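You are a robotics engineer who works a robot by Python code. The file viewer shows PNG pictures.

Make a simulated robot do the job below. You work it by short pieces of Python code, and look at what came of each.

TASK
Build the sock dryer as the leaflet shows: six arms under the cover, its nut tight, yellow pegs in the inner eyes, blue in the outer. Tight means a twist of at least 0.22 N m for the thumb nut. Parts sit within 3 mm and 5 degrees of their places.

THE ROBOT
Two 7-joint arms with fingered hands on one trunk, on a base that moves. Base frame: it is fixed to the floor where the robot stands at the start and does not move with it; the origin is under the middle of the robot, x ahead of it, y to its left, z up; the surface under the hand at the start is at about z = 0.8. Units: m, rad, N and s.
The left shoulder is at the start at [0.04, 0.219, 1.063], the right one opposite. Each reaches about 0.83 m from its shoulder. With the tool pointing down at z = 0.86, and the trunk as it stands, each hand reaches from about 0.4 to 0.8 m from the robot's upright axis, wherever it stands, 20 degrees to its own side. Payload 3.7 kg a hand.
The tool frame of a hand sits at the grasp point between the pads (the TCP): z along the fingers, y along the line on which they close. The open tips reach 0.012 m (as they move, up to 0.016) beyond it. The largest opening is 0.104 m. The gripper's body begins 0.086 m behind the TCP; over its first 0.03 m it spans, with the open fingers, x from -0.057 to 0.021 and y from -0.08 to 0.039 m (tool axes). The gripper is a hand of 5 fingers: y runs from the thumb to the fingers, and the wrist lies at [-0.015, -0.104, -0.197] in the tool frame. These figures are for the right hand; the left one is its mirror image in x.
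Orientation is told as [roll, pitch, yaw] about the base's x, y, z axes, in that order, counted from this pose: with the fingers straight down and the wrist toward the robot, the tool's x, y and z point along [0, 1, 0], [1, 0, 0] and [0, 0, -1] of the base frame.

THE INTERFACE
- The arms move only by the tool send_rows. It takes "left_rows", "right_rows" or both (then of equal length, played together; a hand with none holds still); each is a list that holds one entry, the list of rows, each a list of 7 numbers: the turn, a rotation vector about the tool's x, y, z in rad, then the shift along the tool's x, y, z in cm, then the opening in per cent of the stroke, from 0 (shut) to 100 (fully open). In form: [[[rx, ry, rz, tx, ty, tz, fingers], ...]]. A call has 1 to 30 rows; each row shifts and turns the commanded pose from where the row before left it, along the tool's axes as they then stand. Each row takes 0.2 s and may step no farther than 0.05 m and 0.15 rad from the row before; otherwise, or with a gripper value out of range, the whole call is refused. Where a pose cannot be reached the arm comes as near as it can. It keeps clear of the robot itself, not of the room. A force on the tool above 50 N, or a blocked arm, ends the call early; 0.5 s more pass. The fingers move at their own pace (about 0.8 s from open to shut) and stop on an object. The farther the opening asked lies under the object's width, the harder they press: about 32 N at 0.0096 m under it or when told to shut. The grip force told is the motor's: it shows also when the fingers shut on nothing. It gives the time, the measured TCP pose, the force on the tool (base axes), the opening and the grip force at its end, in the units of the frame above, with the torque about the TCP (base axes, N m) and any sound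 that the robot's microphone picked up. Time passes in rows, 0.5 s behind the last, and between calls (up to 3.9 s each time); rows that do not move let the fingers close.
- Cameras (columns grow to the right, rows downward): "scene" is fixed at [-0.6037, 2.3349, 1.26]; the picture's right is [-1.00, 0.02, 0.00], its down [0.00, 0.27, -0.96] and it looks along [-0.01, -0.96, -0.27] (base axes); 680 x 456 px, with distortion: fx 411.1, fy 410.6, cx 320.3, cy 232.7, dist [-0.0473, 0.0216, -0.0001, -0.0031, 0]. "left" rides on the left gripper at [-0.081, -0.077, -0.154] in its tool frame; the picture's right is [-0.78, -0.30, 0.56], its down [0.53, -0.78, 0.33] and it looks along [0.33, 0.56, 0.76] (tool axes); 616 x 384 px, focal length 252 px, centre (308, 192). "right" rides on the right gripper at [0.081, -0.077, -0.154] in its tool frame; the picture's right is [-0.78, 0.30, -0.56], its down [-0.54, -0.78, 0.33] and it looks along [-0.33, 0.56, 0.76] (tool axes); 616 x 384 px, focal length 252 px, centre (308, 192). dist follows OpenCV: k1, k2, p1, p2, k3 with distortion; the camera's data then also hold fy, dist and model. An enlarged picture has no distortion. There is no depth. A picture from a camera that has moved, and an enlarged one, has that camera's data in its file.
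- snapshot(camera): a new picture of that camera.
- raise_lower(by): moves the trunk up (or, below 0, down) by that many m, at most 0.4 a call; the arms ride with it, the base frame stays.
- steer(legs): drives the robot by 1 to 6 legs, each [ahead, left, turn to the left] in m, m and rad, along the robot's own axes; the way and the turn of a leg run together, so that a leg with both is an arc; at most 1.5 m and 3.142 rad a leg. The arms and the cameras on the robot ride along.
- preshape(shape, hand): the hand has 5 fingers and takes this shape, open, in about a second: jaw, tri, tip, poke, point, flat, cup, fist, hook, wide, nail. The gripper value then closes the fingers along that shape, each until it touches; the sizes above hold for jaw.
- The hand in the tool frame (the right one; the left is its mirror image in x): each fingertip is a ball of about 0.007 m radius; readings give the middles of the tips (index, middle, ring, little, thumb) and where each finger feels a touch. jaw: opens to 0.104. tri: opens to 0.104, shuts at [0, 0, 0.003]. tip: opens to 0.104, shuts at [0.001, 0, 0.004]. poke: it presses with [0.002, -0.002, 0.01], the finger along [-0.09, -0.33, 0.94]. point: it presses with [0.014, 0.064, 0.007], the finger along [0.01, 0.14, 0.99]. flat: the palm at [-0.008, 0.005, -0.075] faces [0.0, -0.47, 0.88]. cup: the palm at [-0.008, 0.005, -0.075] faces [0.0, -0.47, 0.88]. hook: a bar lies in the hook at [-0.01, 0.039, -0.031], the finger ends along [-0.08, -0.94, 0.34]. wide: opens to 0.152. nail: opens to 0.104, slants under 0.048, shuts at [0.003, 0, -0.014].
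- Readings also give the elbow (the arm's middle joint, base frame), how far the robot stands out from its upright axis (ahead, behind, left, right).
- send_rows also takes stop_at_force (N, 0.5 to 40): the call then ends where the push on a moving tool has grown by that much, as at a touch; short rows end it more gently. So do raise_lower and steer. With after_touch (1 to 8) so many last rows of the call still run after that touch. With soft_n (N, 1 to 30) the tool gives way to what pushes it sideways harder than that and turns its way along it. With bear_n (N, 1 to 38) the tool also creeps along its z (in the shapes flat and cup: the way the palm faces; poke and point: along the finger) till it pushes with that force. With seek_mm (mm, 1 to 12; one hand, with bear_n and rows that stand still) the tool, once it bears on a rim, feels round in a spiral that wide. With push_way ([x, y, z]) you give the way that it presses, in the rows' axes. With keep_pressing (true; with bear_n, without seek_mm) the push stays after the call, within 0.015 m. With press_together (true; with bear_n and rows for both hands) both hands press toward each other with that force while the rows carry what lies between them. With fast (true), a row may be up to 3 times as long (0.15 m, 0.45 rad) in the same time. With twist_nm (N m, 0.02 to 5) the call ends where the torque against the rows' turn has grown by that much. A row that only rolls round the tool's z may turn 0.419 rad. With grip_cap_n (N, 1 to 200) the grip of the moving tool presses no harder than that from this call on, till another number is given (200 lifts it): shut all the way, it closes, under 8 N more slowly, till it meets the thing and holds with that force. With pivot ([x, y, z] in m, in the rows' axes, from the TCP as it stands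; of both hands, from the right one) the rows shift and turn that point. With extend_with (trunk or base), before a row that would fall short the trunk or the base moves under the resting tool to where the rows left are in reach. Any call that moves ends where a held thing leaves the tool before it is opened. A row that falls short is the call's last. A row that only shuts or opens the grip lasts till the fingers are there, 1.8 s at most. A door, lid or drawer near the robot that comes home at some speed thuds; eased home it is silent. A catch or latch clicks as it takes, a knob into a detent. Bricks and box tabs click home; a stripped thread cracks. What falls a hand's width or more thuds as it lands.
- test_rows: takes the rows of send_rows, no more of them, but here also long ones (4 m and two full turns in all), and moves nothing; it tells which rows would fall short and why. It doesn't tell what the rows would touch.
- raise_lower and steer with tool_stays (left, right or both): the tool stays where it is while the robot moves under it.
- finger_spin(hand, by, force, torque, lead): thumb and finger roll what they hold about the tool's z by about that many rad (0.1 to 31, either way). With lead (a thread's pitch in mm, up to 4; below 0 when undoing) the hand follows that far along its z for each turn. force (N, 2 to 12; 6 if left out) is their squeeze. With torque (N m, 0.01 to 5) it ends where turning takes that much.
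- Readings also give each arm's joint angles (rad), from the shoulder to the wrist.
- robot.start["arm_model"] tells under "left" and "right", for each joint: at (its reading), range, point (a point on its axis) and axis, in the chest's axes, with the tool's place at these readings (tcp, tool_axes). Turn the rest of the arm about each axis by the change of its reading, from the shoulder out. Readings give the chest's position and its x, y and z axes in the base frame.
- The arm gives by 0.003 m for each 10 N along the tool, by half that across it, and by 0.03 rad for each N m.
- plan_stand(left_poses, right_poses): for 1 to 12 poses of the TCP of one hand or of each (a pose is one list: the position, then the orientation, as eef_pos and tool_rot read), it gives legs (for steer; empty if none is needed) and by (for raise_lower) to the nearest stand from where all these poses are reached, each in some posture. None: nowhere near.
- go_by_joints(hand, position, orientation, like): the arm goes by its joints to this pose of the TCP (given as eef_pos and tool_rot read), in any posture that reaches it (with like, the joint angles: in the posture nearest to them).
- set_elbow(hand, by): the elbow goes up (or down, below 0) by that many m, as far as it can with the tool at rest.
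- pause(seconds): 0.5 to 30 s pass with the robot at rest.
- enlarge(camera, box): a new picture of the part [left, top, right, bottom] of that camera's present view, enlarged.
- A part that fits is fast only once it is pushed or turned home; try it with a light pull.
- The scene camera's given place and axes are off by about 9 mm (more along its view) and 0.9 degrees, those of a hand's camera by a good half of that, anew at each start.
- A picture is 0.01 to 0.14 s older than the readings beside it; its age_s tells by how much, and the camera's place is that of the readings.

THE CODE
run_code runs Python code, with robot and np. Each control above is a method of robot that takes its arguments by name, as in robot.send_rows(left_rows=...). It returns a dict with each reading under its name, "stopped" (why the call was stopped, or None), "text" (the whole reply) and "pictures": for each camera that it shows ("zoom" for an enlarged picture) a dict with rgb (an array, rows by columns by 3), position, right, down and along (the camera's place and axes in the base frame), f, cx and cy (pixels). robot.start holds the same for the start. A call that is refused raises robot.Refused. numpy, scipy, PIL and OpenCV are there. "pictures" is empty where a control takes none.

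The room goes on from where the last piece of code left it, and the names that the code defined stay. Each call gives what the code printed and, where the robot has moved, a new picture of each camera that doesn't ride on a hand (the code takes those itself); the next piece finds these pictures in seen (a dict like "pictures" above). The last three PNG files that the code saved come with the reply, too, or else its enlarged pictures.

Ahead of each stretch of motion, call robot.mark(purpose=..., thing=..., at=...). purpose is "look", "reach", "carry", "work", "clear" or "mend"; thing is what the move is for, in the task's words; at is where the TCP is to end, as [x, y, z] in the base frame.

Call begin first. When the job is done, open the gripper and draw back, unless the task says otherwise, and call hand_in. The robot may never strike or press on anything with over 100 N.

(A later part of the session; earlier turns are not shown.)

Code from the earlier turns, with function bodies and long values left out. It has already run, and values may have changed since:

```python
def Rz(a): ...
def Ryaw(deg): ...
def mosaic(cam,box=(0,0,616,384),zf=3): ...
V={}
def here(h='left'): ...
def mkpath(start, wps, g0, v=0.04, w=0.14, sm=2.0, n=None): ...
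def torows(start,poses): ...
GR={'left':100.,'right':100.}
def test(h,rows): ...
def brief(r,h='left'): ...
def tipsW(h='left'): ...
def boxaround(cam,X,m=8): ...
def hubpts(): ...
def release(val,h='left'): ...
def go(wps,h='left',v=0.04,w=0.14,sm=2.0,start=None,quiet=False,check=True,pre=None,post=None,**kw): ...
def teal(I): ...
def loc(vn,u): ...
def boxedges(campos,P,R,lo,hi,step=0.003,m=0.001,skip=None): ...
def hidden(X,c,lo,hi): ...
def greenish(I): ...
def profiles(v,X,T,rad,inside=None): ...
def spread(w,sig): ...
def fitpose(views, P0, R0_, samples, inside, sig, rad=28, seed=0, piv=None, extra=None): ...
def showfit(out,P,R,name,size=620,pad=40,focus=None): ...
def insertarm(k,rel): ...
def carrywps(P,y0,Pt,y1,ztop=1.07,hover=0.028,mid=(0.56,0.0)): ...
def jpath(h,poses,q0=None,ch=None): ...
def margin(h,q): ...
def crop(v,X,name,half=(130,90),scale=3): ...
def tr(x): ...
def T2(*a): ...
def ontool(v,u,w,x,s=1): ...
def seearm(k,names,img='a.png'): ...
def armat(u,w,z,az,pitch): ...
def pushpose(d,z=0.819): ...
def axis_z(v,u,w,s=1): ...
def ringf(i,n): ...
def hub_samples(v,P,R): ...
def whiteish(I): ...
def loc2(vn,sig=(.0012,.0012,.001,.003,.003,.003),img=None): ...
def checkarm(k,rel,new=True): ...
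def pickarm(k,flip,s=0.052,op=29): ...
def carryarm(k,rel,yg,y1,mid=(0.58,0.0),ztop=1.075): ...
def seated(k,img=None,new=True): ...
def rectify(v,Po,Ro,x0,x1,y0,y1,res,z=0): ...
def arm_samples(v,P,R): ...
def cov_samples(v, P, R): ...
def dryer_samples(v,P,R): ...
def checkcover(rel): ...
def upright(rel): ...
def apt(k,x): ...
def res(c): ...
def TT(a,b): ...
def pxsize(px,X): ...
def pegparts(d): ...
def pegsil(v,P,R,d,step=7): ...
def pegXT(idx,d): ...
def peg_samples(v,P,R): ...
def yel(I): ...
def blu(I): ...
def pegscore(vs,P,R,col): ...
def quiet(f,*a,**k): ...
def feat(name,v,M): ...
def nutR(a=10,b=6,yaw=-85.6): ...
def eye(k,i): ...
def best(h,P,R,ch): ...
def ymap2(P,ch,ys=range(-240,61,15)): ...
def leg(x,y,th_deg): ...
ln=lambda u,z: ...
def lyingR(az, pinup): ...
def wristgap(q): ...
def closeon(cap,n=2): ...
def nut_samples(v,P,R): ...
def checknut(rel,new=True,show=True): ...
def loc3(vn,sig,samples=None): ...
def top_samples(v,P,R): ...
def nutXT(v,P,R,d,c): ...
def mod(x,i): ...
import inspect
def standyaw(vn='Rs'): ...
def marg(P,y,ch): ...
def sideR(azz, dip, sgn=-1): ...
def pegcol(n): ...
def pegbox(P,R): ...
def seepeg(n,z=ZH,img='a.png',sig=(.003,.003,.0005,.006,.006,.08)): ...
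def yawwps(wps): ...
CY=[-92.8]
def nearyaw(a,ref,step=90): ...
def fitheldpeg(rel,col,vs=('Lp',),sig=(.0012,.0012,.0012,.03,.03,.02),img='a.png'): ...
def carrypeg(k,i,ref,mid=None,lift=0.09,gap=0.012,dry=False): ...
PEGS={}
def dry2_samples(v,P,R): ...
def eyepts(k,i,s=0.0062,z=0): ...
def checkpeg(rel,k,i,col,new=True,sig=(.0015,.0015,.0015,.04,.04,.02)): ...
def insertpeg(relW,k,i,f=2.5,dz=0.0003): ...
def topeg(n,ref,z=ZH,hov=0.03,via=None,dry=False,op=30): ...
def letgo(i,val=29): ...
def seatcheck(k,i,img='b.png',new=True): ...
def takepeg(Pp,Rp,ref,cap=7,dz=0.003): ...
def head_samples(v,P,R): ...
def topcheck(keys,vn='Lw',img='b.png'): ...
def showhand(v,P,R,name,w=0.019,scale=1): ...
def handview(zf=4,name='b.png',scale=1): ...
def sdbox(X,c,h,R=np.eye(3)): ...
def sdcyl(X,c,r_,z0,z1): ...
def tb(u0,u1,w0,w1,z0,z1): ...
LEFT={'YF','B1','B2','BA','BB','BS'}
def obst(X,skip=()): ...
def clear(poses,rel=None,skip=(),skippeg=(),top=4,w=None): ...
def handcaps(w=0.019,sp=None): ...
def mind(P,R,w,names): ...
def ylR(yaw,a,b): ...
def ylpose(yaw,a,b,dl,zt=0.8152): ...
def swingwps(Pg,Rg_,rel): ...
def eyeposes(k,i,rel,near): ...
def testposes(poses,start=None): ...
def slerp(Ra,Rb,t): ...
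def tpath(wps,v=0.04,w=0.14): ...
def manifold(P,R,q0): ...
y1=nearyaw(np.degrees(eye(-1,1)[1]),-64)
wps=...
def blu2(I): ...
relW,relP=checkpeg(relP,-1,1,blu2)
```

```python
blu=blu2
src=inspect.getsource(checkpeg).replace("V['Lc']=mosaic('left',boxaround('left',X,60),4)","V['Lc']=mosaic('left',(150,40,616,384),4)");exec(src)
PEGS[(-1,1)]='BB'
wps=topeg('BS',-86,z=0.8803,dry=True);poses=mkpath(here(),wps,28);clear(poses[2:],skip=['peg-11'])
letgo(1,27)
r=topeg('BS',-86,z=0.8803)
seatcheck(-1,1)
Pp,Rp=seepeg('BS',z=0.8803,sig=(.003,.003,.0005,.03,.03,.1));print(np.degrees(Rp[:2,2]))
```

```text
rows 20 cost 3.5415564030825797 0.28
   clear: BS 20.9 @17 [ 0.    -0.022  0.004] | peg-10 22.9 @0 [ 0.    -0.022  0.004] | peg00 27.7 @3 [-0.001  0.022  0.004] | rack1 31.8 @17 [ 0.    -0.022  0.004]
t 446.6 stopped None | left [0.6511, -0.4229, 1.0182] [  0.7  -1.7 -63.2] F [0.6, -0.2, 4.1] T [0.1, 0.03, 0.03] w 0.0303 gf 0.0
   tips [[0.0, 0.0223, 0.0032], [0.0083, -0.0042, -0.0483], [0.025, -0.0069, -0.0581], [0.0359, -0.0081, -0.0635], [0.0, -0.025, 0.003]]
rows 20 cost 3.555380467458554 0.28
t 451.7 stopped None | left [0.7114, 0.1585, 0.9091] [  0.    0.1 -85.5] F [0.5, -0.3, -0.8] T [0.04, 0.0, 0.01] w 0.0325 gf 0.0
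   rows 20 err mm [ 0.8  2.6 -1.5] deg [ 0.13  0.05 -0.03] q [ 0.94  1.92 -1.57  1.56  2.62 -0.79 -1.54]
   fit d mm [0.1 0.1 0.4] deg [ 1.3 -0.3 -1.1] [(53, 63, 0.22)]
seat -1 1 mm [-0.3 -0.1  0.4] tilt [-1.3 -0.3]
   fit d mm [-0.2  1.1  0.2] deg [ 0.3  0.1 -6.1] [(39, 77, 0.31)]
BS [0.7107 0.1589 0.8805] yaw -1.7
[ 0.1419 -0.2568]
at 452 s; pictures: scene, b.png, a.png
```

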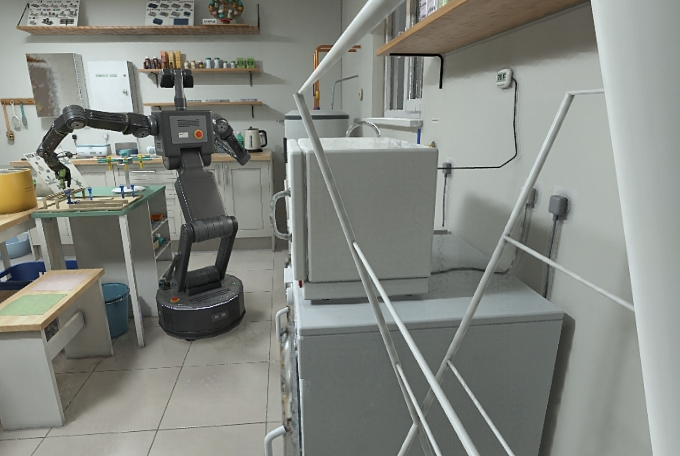

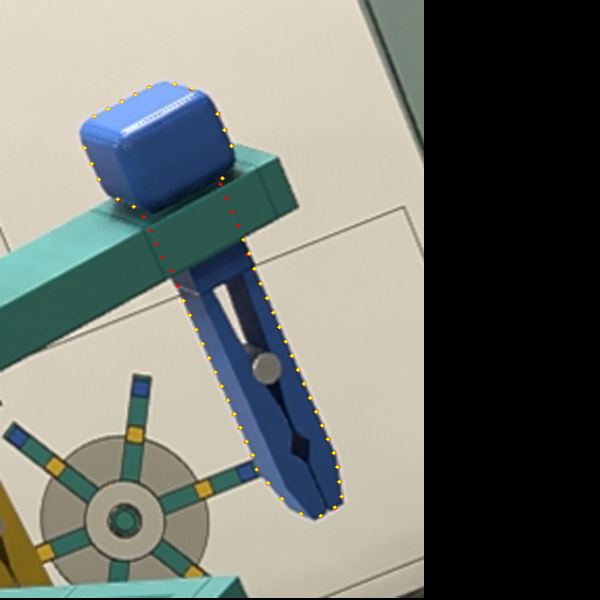

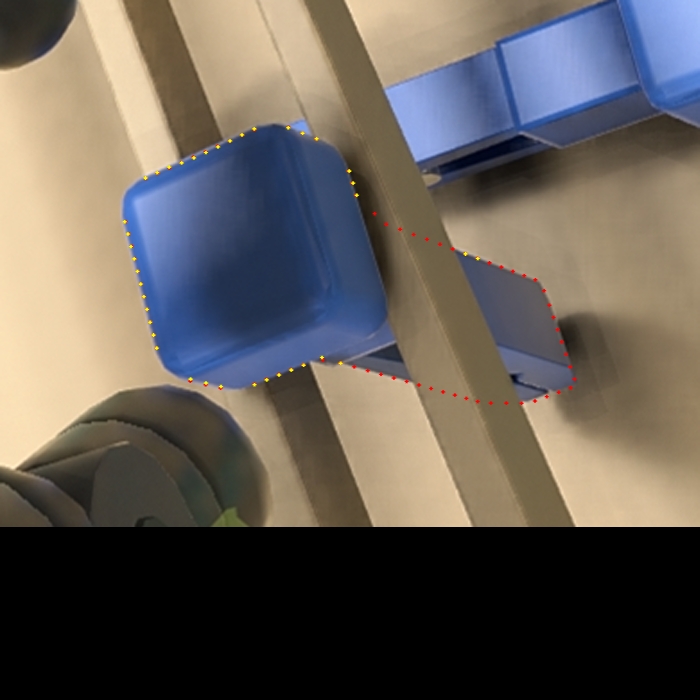

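```python
def letgo(i,val=28,up=0.0012):
    P,R=here();robot.mark(purpose='clear',thing=('yellow' if i==0 else 'blue')+' peg',at=[float(a) for a in P+[0,0,0.026]])
    d=100*R.T@np.array([0,0,up]);r=robot.send_rows(left_rows=[[[0,0,0,float(d[0]),float(d[1]),float(d[2]),val]]]);GR['left']=val;brief(r);return r
def pretest(Pp,k,i,ref):
    P,R=here();w_=quiet(carrypeg,k,i,ref,dry=True);w_=[(Pp,R,0),(w_[1][0]-[0,0,0.03],w_[1][1],0)]+w_[2:]+[(w_[-1][0]-[0,0,0.07],w_[-1][1],0)]
    poses=mkpath((P,R),w_,0);rr=torows((P,R),poses)
    if len(rr)>30:rr=torows((P,R),poses[1::2]+poses[-1:])
    t=test('left',rr).split('\n')[0][:200];print(t);return t.startswith('every')
ok=pretest(Pp,0,1,-94)
if ok:
    relP=takepeg(Pp,Rp,-90,dz=0.0012);LEFT.discard('BS')
    r=carrypeg(0,1,-94)
    relW,relP=checkpeg(relP,0,1,blu)
    topcheck(list(PEGS),'Lc')
```

```text
every row is in reach
t 453.0 stopped None | left [0.7123, 0.1562, 0.8799] [  0.1   0.  -91.8] F [0.2, -0.4, 3.2] T [0.05, 0.0, -0.01] w 0.0269 gf 0.1
   rows 4 err mm [ 0.8 -1.7  0.6] deg [-0.09 -0.03 -0.07] q [ 0.97  1.83 -1.65  1.47  2.66 -0.83 -1.69]
t 454.3 stopped None | left [0.7113, 0.1575, 0.881] [  0.2   0.2 -91.7] F [-0.6, 2.7, 4.4] T [0.1, -0.02, -0.02] w 0.0105 gf 6.5
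   tips [-0.0007, 0.0124, 0.0049] [-0.0003, -0.0163, 0.0028]
rows 19 cost 2.5117270665247573 min foot z over dryer 1.029
t 459.2 stopped None | left [0.7357, -0.2892, 1.0871] [  0.1  -0.3 -93.9] F [-0.6, 0.0, 0.1] T [0.01, 0.0, -0.02] w 0.0111 gf 7.3
   rows 19 err mm [0.3 0.7 0.5] deg [-0.35 -0.15  0.15] q [ 1.38  0.72 -0.85  0.99  1.45 -1.42 -0.56]
   fit d mm [1.6 0.  0.7] deg [ 0.3 -0.   0.1] [(310, 667, 0.51)]
   fit d mm [-1.4 -0.4  1.9] deg [0.1 0.  0. ] [(326, 767, 0.72)]
   fit d mm [-1.3  1.4 -0.3] deg [-0.1  0.7  0.8] [(63, 73, 0.53), (59, 67, 0.66)]
foot-eye mm (along,across,up) [-3.6  1.7 10.7] head [-2.9  2.6 84.4] yaw err 0.9 rel mm [-1.6 -2.  -0.9]
0 0 off mm [-0.2  0.2 -0.2] yaw 0.8 n 28 28
2 0 not in view
3 0 not in view
-2 0 not in view
-1 0 off mm [0.  0.7 0. ] yaw -0.2 n 23 23
1 0 off mm [ 0.4 -0.4 -0.3] yaw -0.5 n 51 55
-1 1 off mm [0.7 0.5 0.2] yaw 0.3 n 19 19
at 459 s; pictures: scene, a.png, b.png
```

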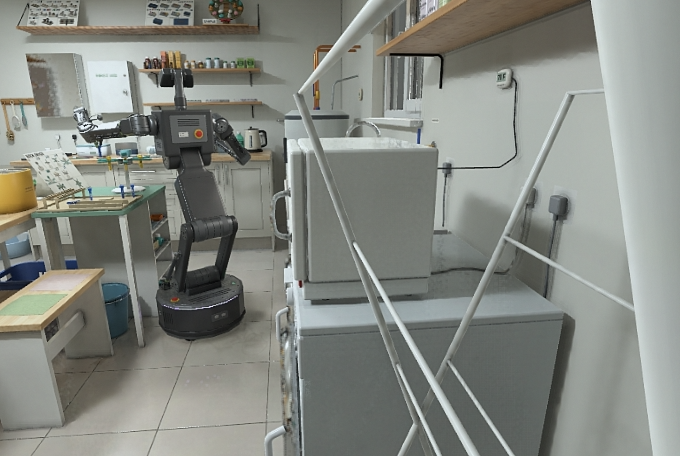

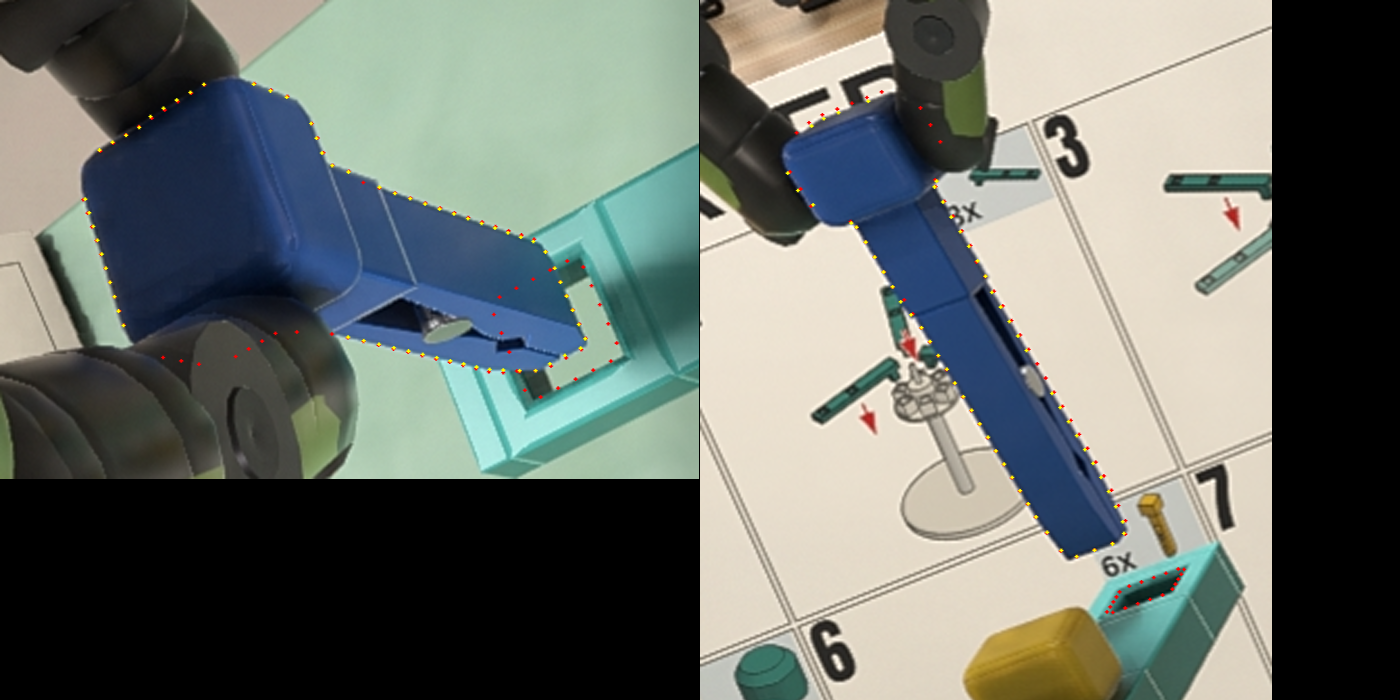

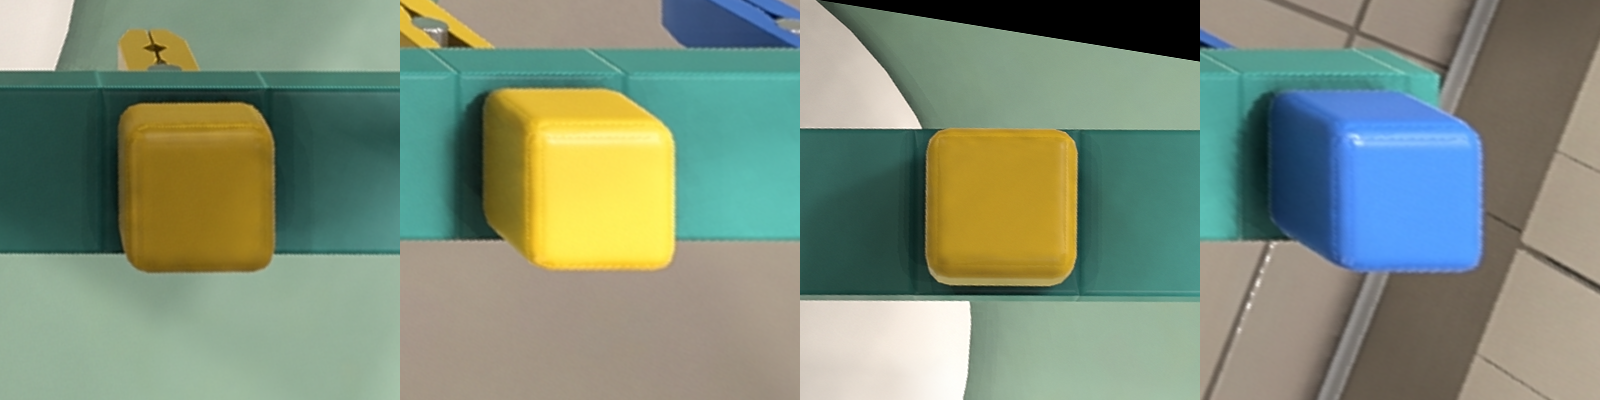

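```python
r=insertpeg(relW,0,1,dz=0.0008)
relW,relP=checkpeg(relP,0,1,blu)
```

```text
t 462.9 stopped None | left [0.7372, -0.2932, 1.017] [  0.5   0.3 -94.7] F [-0.5, -0.5, 0.4] T [0.01, 0.02, 0.0] w 0.0112 gf 7.4
   rows 11 err mm [-0.6 -0.6 -0.3] deg [-0.14  0.29  0.14] q [ 1.25  0.71 -0.84  0.99  1.43 -1.31 -0.63]
   fit d mm [ 1.4 -0.4  0.3] deg [0.3 0.1 0.4] [(178, 670, 0.63)]
   fit d mm [-1.9 -0.7  2. ] deg [ 0.1  0.1 -0.1] [(333, 767, 0.66)]
   fit d mm [-0.2 -0.6  0.6] deg [ 1.8 -0.2  0.1] [(40, 74, 0.32), (15, 57, 0.7)]
foot-eye mm (along,across,up) [ -0.6   0.2 -58. ] head [-0.7 -1.8 15.7] yaw err 0.0 rel mm [-1.8 -1.2 -1.5]
at 463 s; pictures: scene, a.png
```

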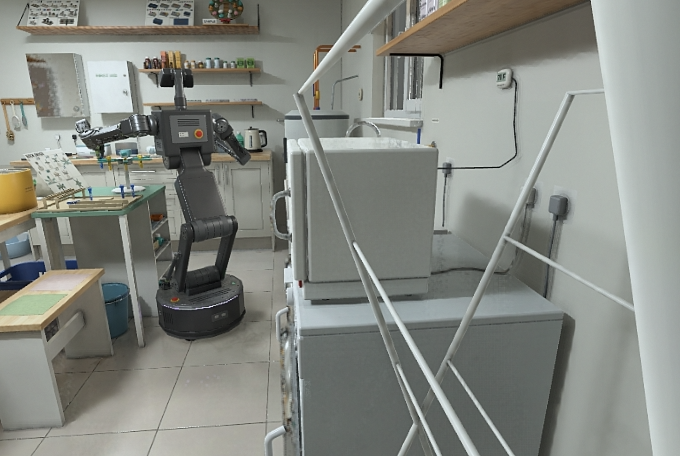

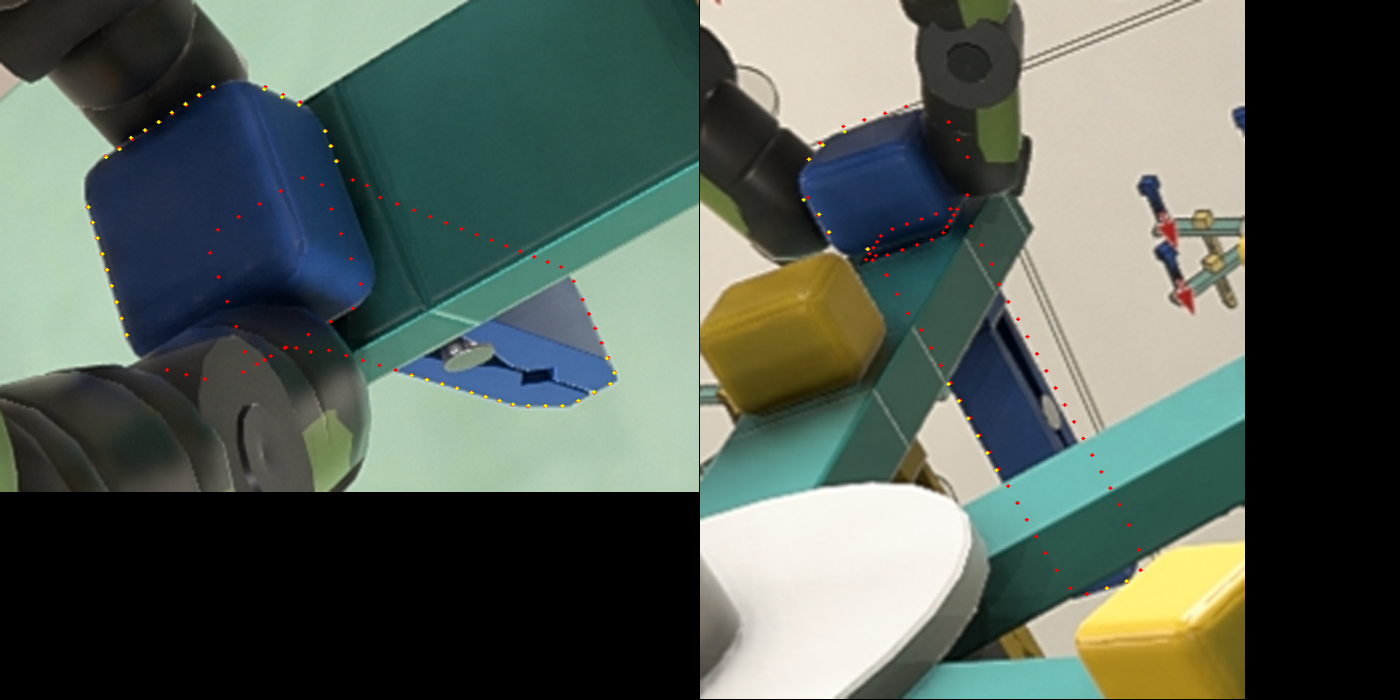

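```python
PEGS[(0,1)]='BS'
wps=topeg('BA',-153,dry=True);poses=mkpath(here(),wps,28);clear(poses[2:],skip=['peg01'])
letgo(1,28,0.0005)
r=topeg('BA',-153)
seatcheck(0,1)
Pp,Rp=seepeg('BA');ok=pretest(Pp,-2,1,-124)
```

```text
rows 15 cost 2.008184482556561 0.42
   clear: BA 21.0 @12 [ 0.    -0.022  0.004] | arm0 36.5 @0 [-0.001  0.021  0.004] | peg00 39.6 @0 [-0.001  0.021  0.004] | arm1 41.4 @4 [-0.001  0.022  0.004]
t 464.2 stopped None | left [0.7373, -0.2931, 1.0169] [  0.5   0.3 -94.7] F [-0.4, 0.1, -0.4] T [0.0, 0.01, 0.04] w 0.0297 gf 0.2
rows 15 cost 2.007303463276582 0.42
t 468.2 stopped None | left [0.646, 0.0611, 0.9093] [   0.2    0.2 -153.8] F [0.1, 0.1, -0.2] T [-0.03, -0.01, -0.03] w 0.0308 gf 0.0
   rows 15 err mm [3.6 0.6 3.1] deg [ 0.01 -0.29 -0.27] q [ 0.53  1.57 -0.87  1.55  2.21 -1.43 -1.95]
   fit d mm [ 0.4 -0.9  0. ] deg [-0.  -0.6  2.2] [(27, 56, 0.41)]
seat 0 1 mm [ 0.2 -0.9  0. ] tilt [-0.6  0. ]
   fit d mm [ 0.4  0.5 -0.3] deg [-0.  -0.2 -0.6] [(66, 74, 0.13)]
BA [0.6428 0.0627 0.8768] yaw 26.0
every row is in reach
at 468 s; pictures: scene, b.png, a.png
```

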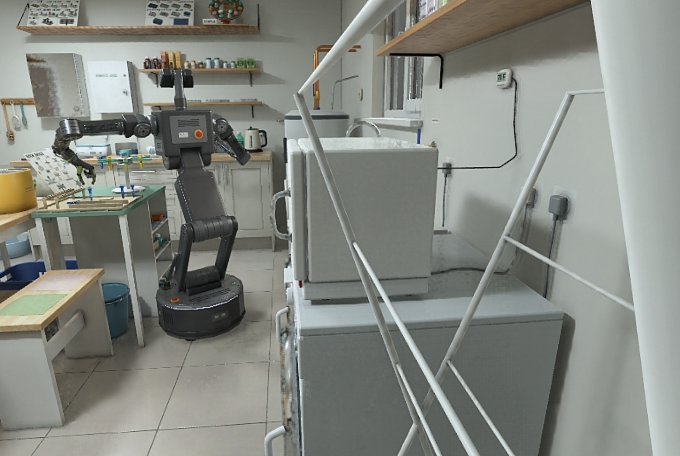

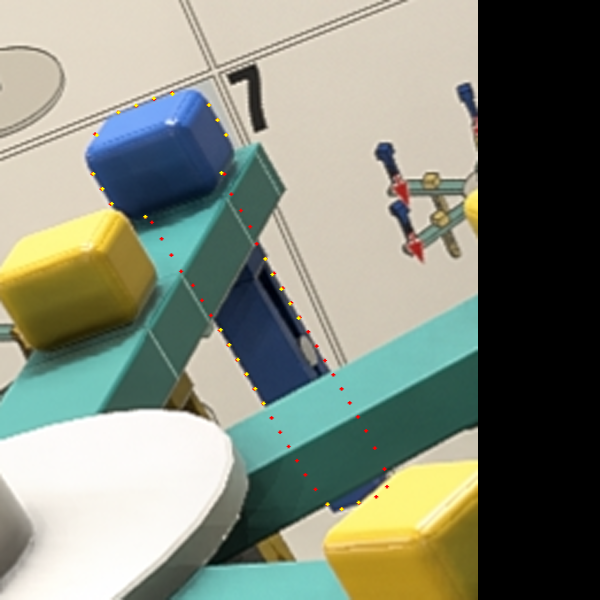

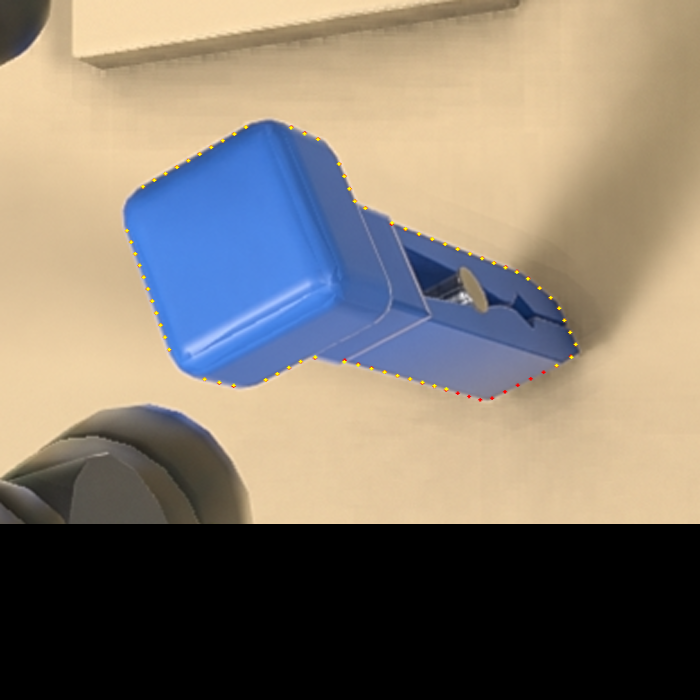

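```python
print(test('left',[[0,0,0,0,0,0,30]]));print(tipsW()[[0,4]].round(4))
def lower(n,Pp,Rp,ref,dz=0.0012,op=29):
    y=nearyaw(np.degrees(np.arctan2(Rp[1,0],Rp[0,0])),ref);Rt=Ryaw(y);Pt=Pp-Rt@np.array([-0.0003,-0.0008,-dz])
    r=go([(Pt,Rt,op)],v=0.012,sm=1.5);CY[0]=y
    P2,R2=quiet(seepeg,n,img='a.png');P,R=here();rel=(R.T@(P2-P),R.T@R2);print('peg in tool mm',(rel[0]*1000).round(1));return rel
rel=lower('BA',Pp,Rp,-153)
```

```text
every row is in reach
left fingertips at the last pose, as now bent (base frame): [[0.625, 0.052, 0.905], [0.652, 0.056, 0.956], [0.663, 0.043, 0.965], [0.67, 0.033, 0.97], [0.667, 0.073, 0.906]]
[[0.6259 0.0524 0.906 ]
 [0.6679 0.0739 0.9073]]
t 469.6 stopped None | left [0.6423, 0.0613, 0.8742] [  -0.2   -0.2 -154.2] F [-0.4, -0.9, -0.7] T [0.0, -0.01, -0.02] w 0.0303 gf 0.1
   rows 5 err mm [ 0.3 -0.8 -0.8] deg [-0.04  0.3  -0.09] q [ 0.49  1.52 -0.9   1.51  2.19 -1.38 -2.  ]
peg in tool mm [ 0.1 -1.  -1.9]
at 470 s; pictures: scene, a.png
```

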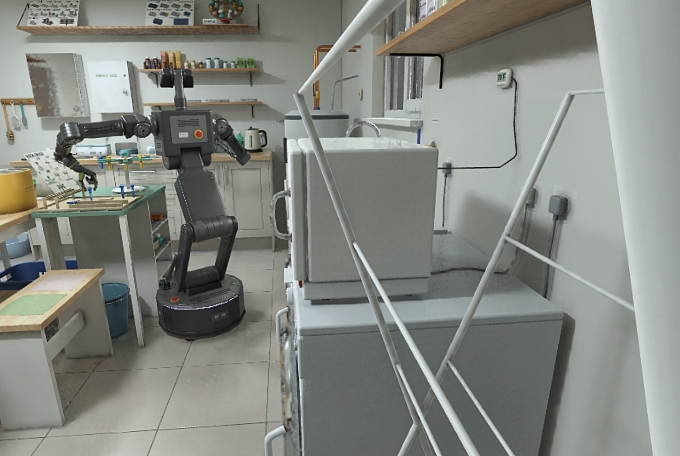

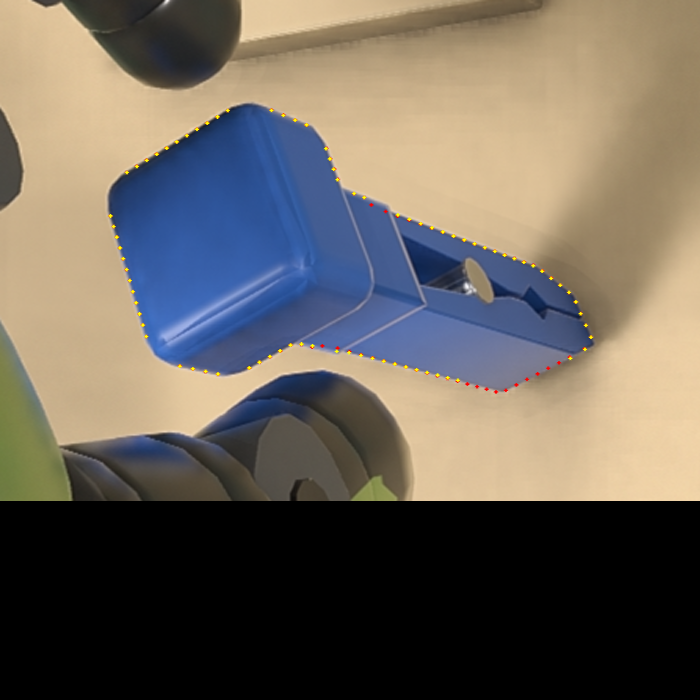

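```python
r=closeon(7,1);relP=rel;LEFT.discard('BA')
wps=carrypeg(-2,1,-124,dry=True);poses=mkpath(here(),wps,0);clear(poses[2:],relP)
r=carrypeg(-2,1,-124)
relW,relP=checkpeg(relP,-2,1,blu)
topcheck(list(PEGS),'Lc')
```

```text
t 471.1 stopped None | left [0.6423, 0.0612, 0.8744] [  -0.2   -0.2 -154.2] F [0.4, 0.6, 0.4] T [0.01, 0.0, 0.0] w 0.0148 gf 7.2
   tips [0.0001, 0.0138, 0.0038] [-0.0002, -0.0151, 0.0038]
rows 21 cost 2.494531360039777 min foot z over dryer 1.028
   clear: peg:arm-2 10.8 @18  | peg:peg-20 14.4 @15  | peg:nut 22.3 @12  | peg:peg20 23.4 @10 
rows 21 cost 2.494531360039777 min foot z over dryer 1.028
t 476.6 stopped None | left [0.4889, -0.4106, 1.0847] [   0.2    0.2 -123.9] F [-0.4, -0.1, 0.0] T [0.03, -0.01, 0.0] w 0.0147 gf 6.9
   rows 21 err mm [ 0.6  0.7 -2.6] deg [ 0.04 -0.37  0.05] q [ 1.37  0.35 -0.92  1.22  1.48 -1.46 -0.49]
   fit d mm [3.  1.  1.2] deg [ 0.1 -0.   0.1] [(146, 678, 0.31)]
   fit d mm [-0.8  0.2  0.3] deg [ 0.   0.2 -0. ] [(404, 768, 0.75)]
   fit d mm [-1.4  0.4  1.8] deg [-0.1 -2.1  0.3] [(59, 74, 0.56), (86, 99, 0.32)]
foot-eye mm (along,across,up) [-1.5 -1.7 10.3] head [ 2.  -2.4 83.9] yaw err 0.4 rel mm [-0.3  0.6 -3.7]
0 0 not in view
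2 0 not in view
3 0 off mm [ 0.1  0.1 -0.7] yaw -1.1 n 48 58
-2 0 off mm [ 0.2  0.5 -0.1] yaw -0.1 n 30 30
-1 0 not in view
1 0 not in view
-1 1 not in view
0 1 not in view
at 477 s; pictures: scene, a.png, b.png
```

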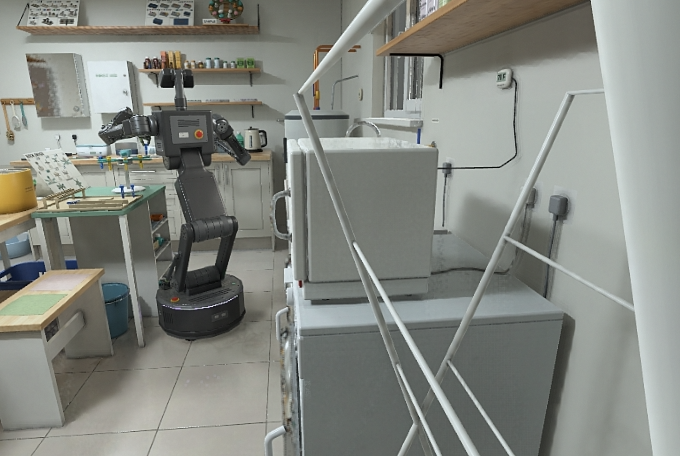

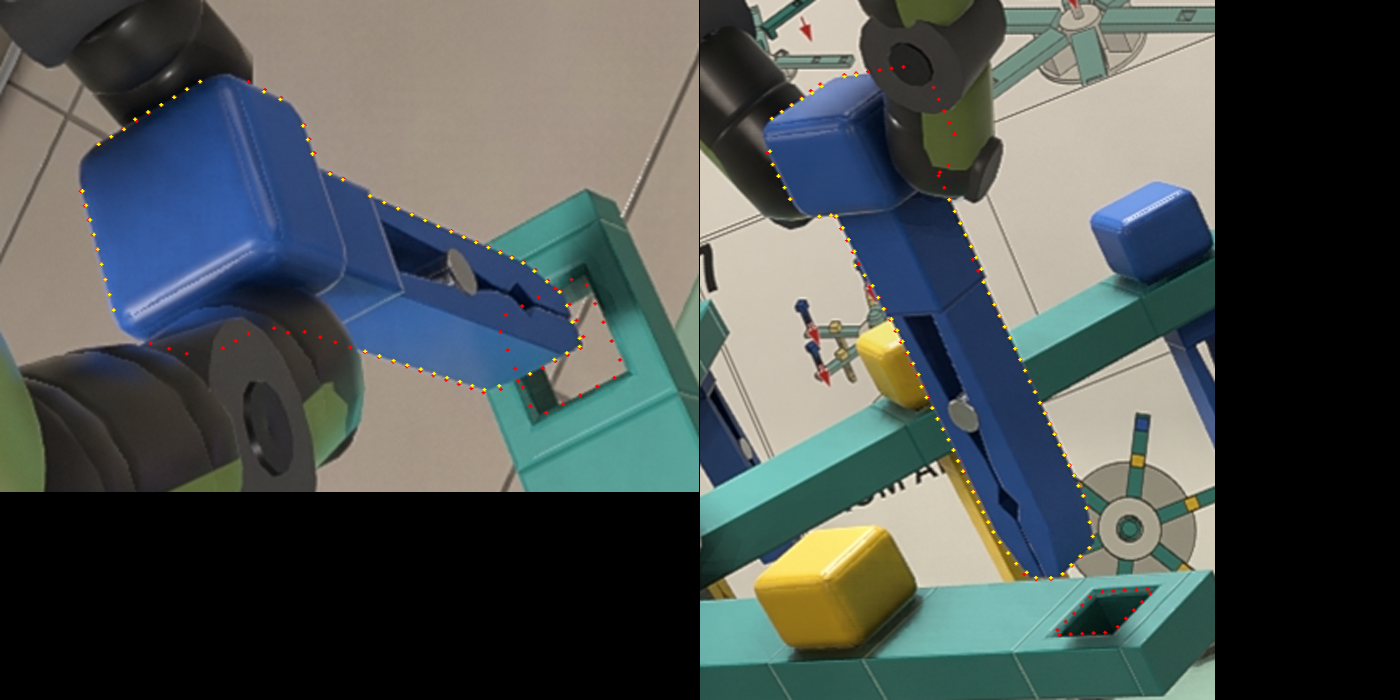

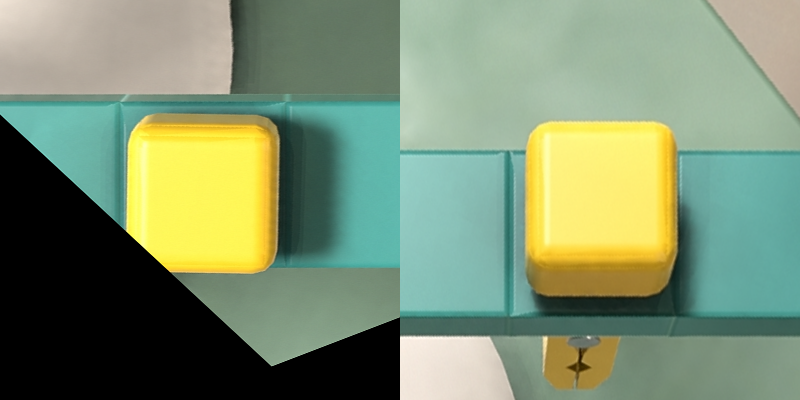

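```python
r=insertpeg(relW,-2,1,dz=0.0042)
relW,relP=checkpeg(relP,-2,1,blu)
```

```text
t 479.9 stopped None | left [0.4916, -0.4101, 1.018] [  -0.4   -2.1 -124. ] F [-0.4, 1.2, 0.3] T [-0.02, 0.02, -0.03] w 0.0147 gf 6.5
   rows 10 err mm [-1.  -0.9  0.2] deg [0.42 0.02 0.39] q [ 1.24  0.39 -0.94  1.25  1.47 -1.33 -0.56]
   fit d mm [ 1.6 -0.1  1. ] deg [0.2 0.1 0.1] [(90, 678, 0.44)]
   fit d mm [-0.8  0.2  0.2] deg [ 0.1  0.1 -0. ] [(389, 767, 0.73)]
   fit d mm [0.1 0.2 0.4] deg [-0.6  0.3 -0.9] [(43, 74, 0.17), (58, 80, 0.79)]
foot-eye mm (along,across,up) [ -0.5   0.3 -55.1] head [-0.4 -0.3 18.6] yaw err -0.6 rel mm [-0.5  0.4 -4.1]
at 480 s; pictures: scene, a.png
```

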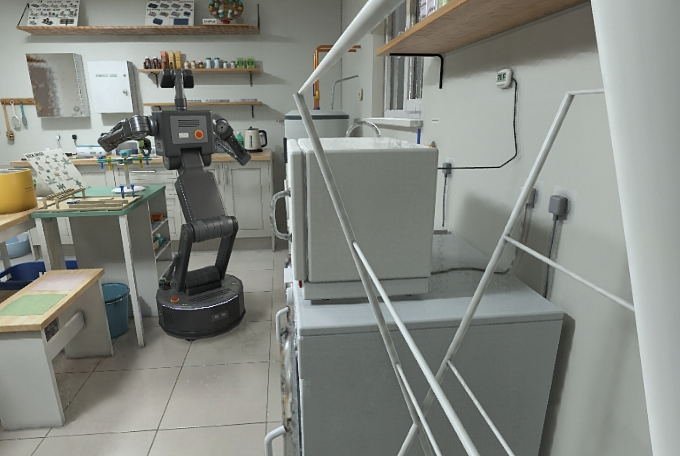

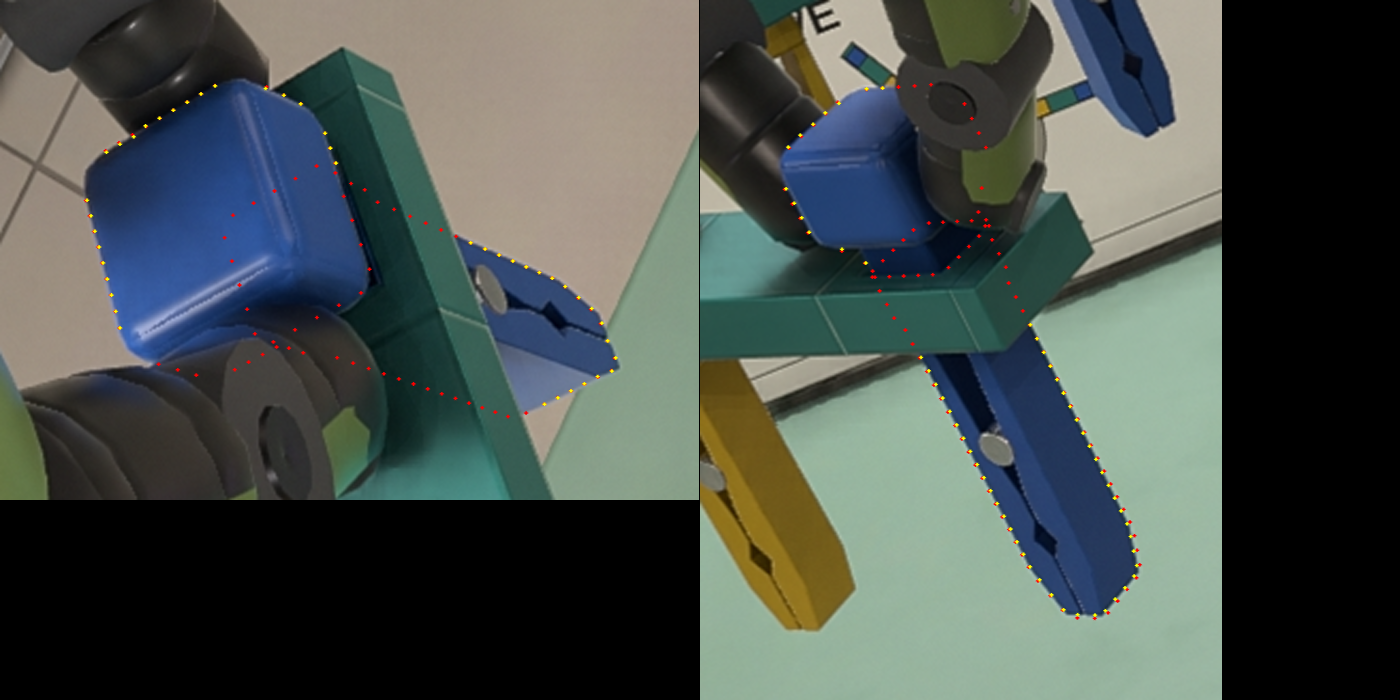

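```python
PEGS[(-2,1)]='BA'
wps=topeg('B2',-160,dry=True);poses=mkpath(here(),wps,28);clear(poses[2:],skip=['peg-21'])
letgo(1,27,0.0006)
r=topeg('B2',-160)
seatcheck(-2,1)
Pp,Rp=seepeg('B2');ok=pretest(Pp,3,1,-184)
```

```text
rows 17 cost 2.4577912029000313 0.24
   clear: peg-20 19.9 @0 [ 0.    -0.022  0.004] | B2 21.0 @14 [ 0.    -0.022  0.004] | peg30 27.2 @3 [ 0.    -0.022  0.004] | B1 27.4 @14 [ 0.    -0.022  0.004]
t 481.2 stopped None | left [0.4918, -0.4101, 1.0181] [  -0.4   -2.1 -124. ] F [0.1, 0.1, 1.0] T [-0.01, 0.03, 0.01] w 0.0282 gf 0.0
rows 17 cost 2.4578450656516546 0.24
t 485.6 stopped None | left [0.4452, -0.0346, 0.9059] [   0.2   -0.3 -160.4] F [0.7, 0.4, 0.3] T [0.0, 0.02, 0.0] w 0.0297 gf 0.0
   rows 17 err mm [ 1.6 -0.3 -1.2] deg [-0.19  0.39 -0.22] q [ 0.44  1.41 -0.78  2.22  1.88 -1.16 -1.31]
   fit d mm [-0.6 -0.1  0.5] deg [ 0.4  0.2 -0.8] [(66, 80, 0.57)]
seat -2 1 mm [0.1 0.6 0.5] tilt [-0.4  0. ]
   fit d mm [-0.1 -0.7 -0.5] deg [-0.1 -0.2  0.3] [(67, 75, 0.27)]
B2 [ 0.4444 -0.0352  0.8766] yaw 20.2
every row is in reach
at 486 s; pictures: scene, b.png, a.png
```

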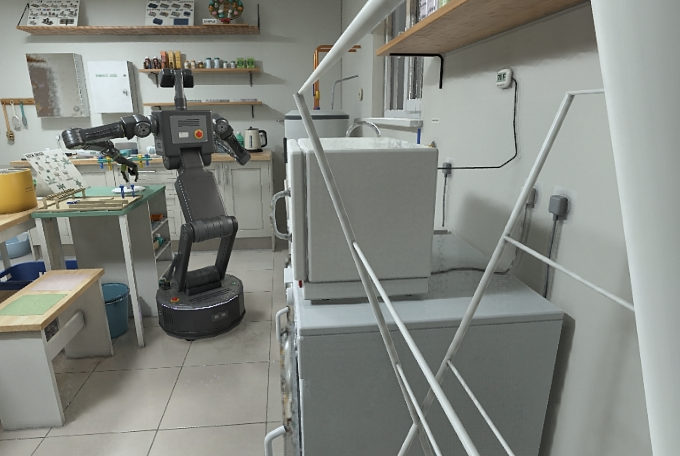

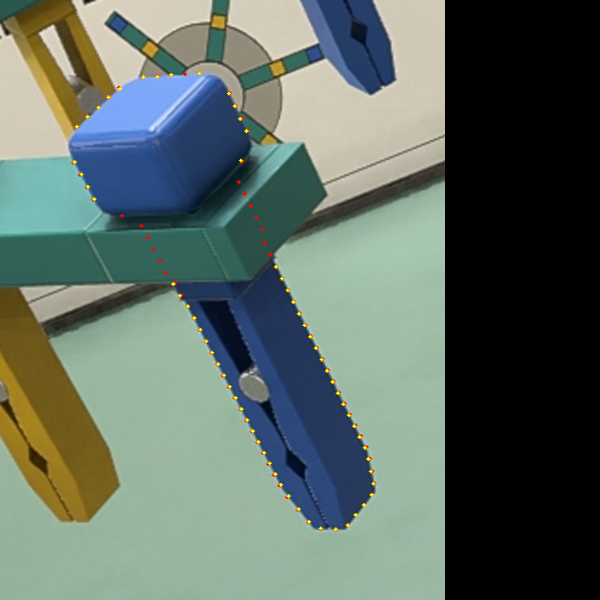

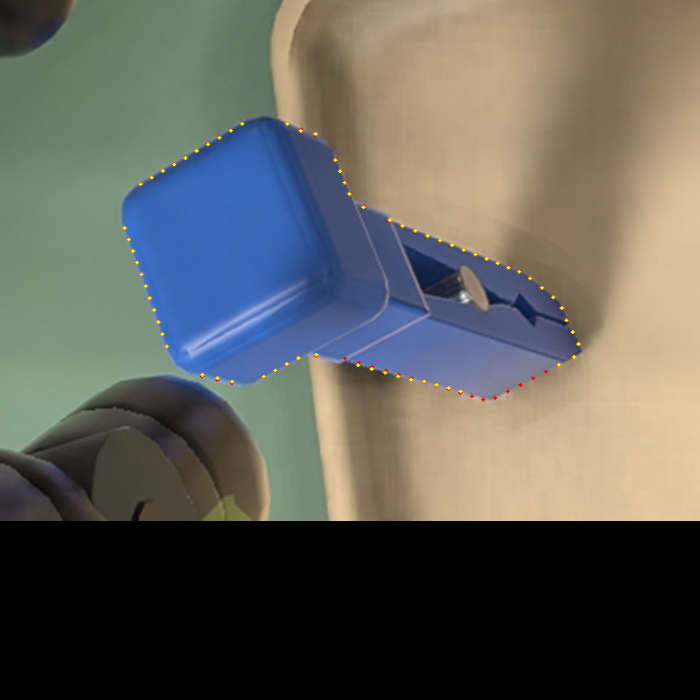

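```python
relP=takepeg(Pp,Rp,-160,dz=0.0008);LEFT.discard('B2')
wps=carrypeg(3,1,-184,dry=True);poses=mkpath(here(),wps,0);clear(poses[2:],relP)
r=carrypeg(3,1,-184)
relW,relP=checkpeg(relP,3,1,blu)
topcheck(list(PEGS),'Lc')
```

```text
t 487.0 stopped None | left [0.4423, -0.0356, 0.875] [   0.1   -0.1 -159.9] F [-0.9, 2.3, 0.0] T [0.01, 0.01, -0.04] w 0.0282 gf 0.0
   rows 5 err mm [-0.8  0.6 -0.5] deg [-0.13  0.05 -0.13] q [ 0.4   1.36 -0.82  2.18  1.81 -1.12 -1.32]
t 488.3 stopped None | left [0.4424, -0.0356, 0.8751] [   0.1   -0.1 -159.9] F [0.5, 0.1, 0.3] T [-0.03, -0.02, -0.02] w 0.0132 gf 7.2
   tips [-0.0003, 0.0137, 0.004] [0.0002, -0.0181, 0.0034]
rows 14 cost 2.2437304534130766 min foot z over dryer 1.029
   clear: peg:arm3 9.7 @11  | peg:peg30 38.5 @11  | peg:B1 40.1 @0  | B1 43.4 @0 [ 0.    -0.016  0.004]
rows 14 cost 2.2437304534130766 min foot z over dryer 1.029
t 491.6 stopped None | left [0.4184, -0.2693, 1.0867] [  0.    0.1 176.3] F [0.3, 0.4, -0.5] T [-0.01, 0.01, -0.01] w 0.0123 gf 7.0
   rows 14 err mm [-0.8 -0.7  0.6] deg [ 0.06 -0.07  0.31] q [ 1.36  0.48 -1.    1.52  1.99 -1.81 -1.14]
   fit d mm [1.7 0.9 1.2] deg [-0.  -0.2  0.1] [(113, 677, 0.31)]
   fit d mm [-0.2 -0.9  1.1] deg [0.1 0.1 0. ] [(416, 768, 0.6)]
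   fit d mm [-0.3  0.2  0.7] deg [ 0.1 -1.9  0.7] [(44, 73, 0.64), (97, 123, 0.4)]
foot-eye mm (along,across,up) [-0.4  0.7 11.4] head [ 2.  1. 85.] yaw err 0.9 rel mm [-0.5 -0.1 -1.5]
0 0 not in view
2 0 off mm [-1.6 -1.3  0.5] yaw -0.6 n 42 58
3 0 off mm [-0.3  0.2  0.1] yaw -1.0 n 30 30
-2 0 not in view
-1 0 not in view
1 0 not in view
-1 1 not in view
0 1 not in view
-2 1 not in view
at 492 s; pictures: scene, a.png, b.png
```

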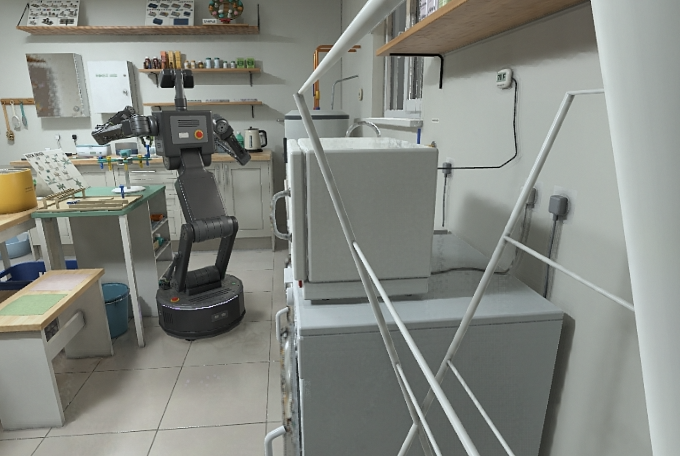

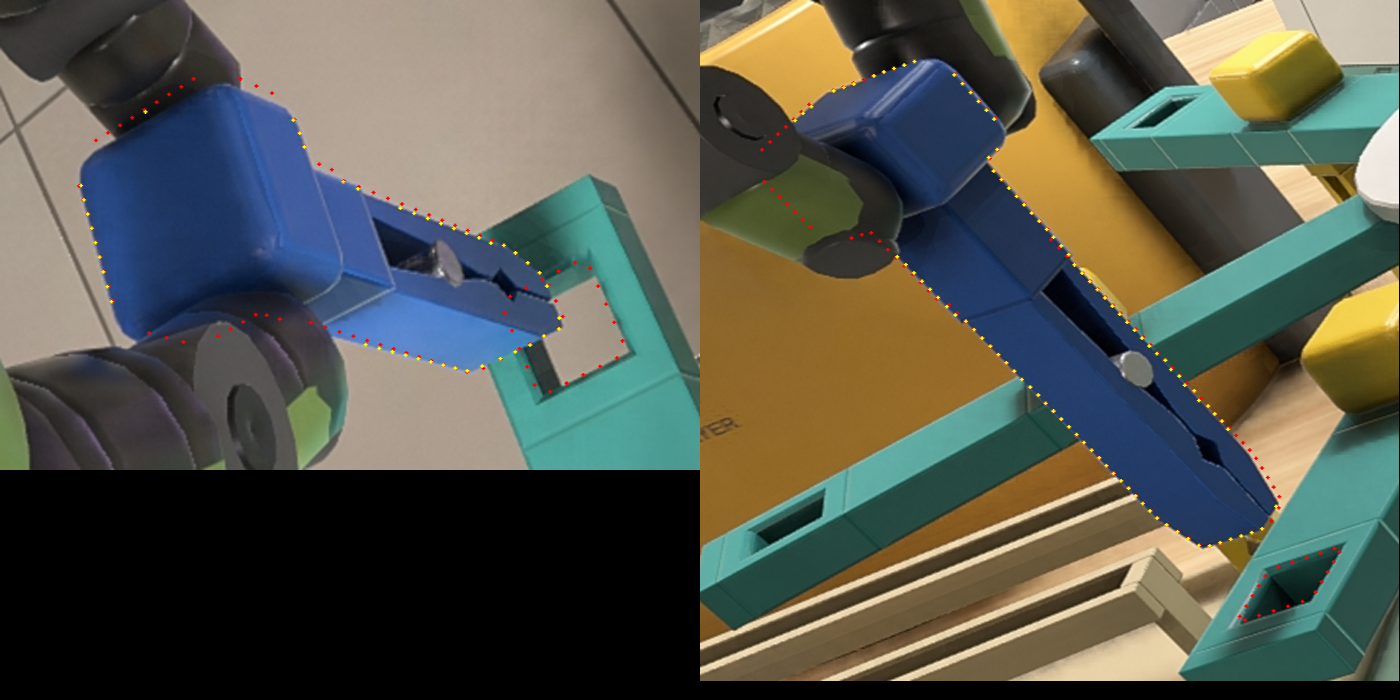

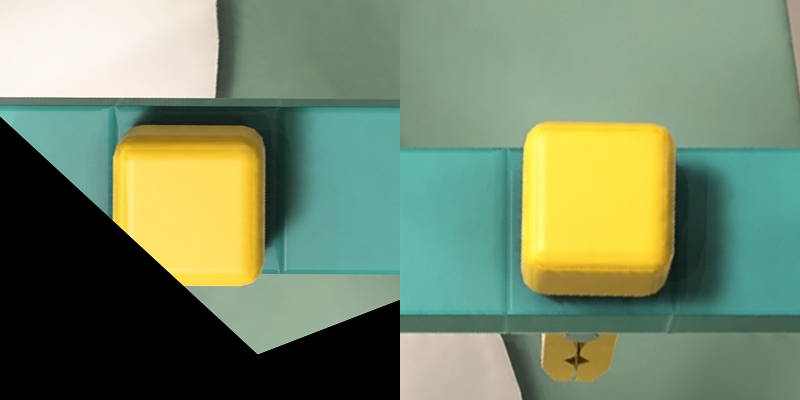

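```python
r=insertpeg(relW,3,1,dz=0.0022)
relW,relP=checkpeg(relP,3,1,blu)
```

```text
t 495.1 stopped None | left [0.4204, -0.2696, 1.0174] [  0.2  -1.5 175.1] F [-1.9, 0.7, -0.5] T [0.0, 0.05, 0.01] w 0.0121 gf 6.6
   rows 11 err mm [-0.1 -1.5  0.3] deg [-0.02 -0.18 -0.24] q [ 1.22  0.51 -1.04  1.52  1.91 -1.74 -1.27]
   fit d mm [ 0.8 -0.2  0.6] deg [-0.  -0.2  0. ] [(77, 678, 0.47)]
   fit d mm [ 0.1 -0.8  0.9] deg [ 0.1  0.1 -0.1] [(330, 767, 0.6)]
   fit d mm [-0.   0.5 -0.3] deg [1.9 1.1 0.5] [(40, 74, 0.41), (68, 96, 0.55)]
foot-eye mm (along,across,up) [  0.5  -2.1 -56.9] head [-0.8  0.3 16.8] yaw err 0.4 rel mm [-0.9 -0.2 -1.2]
at 495 s; pictures: scene, a.png
```

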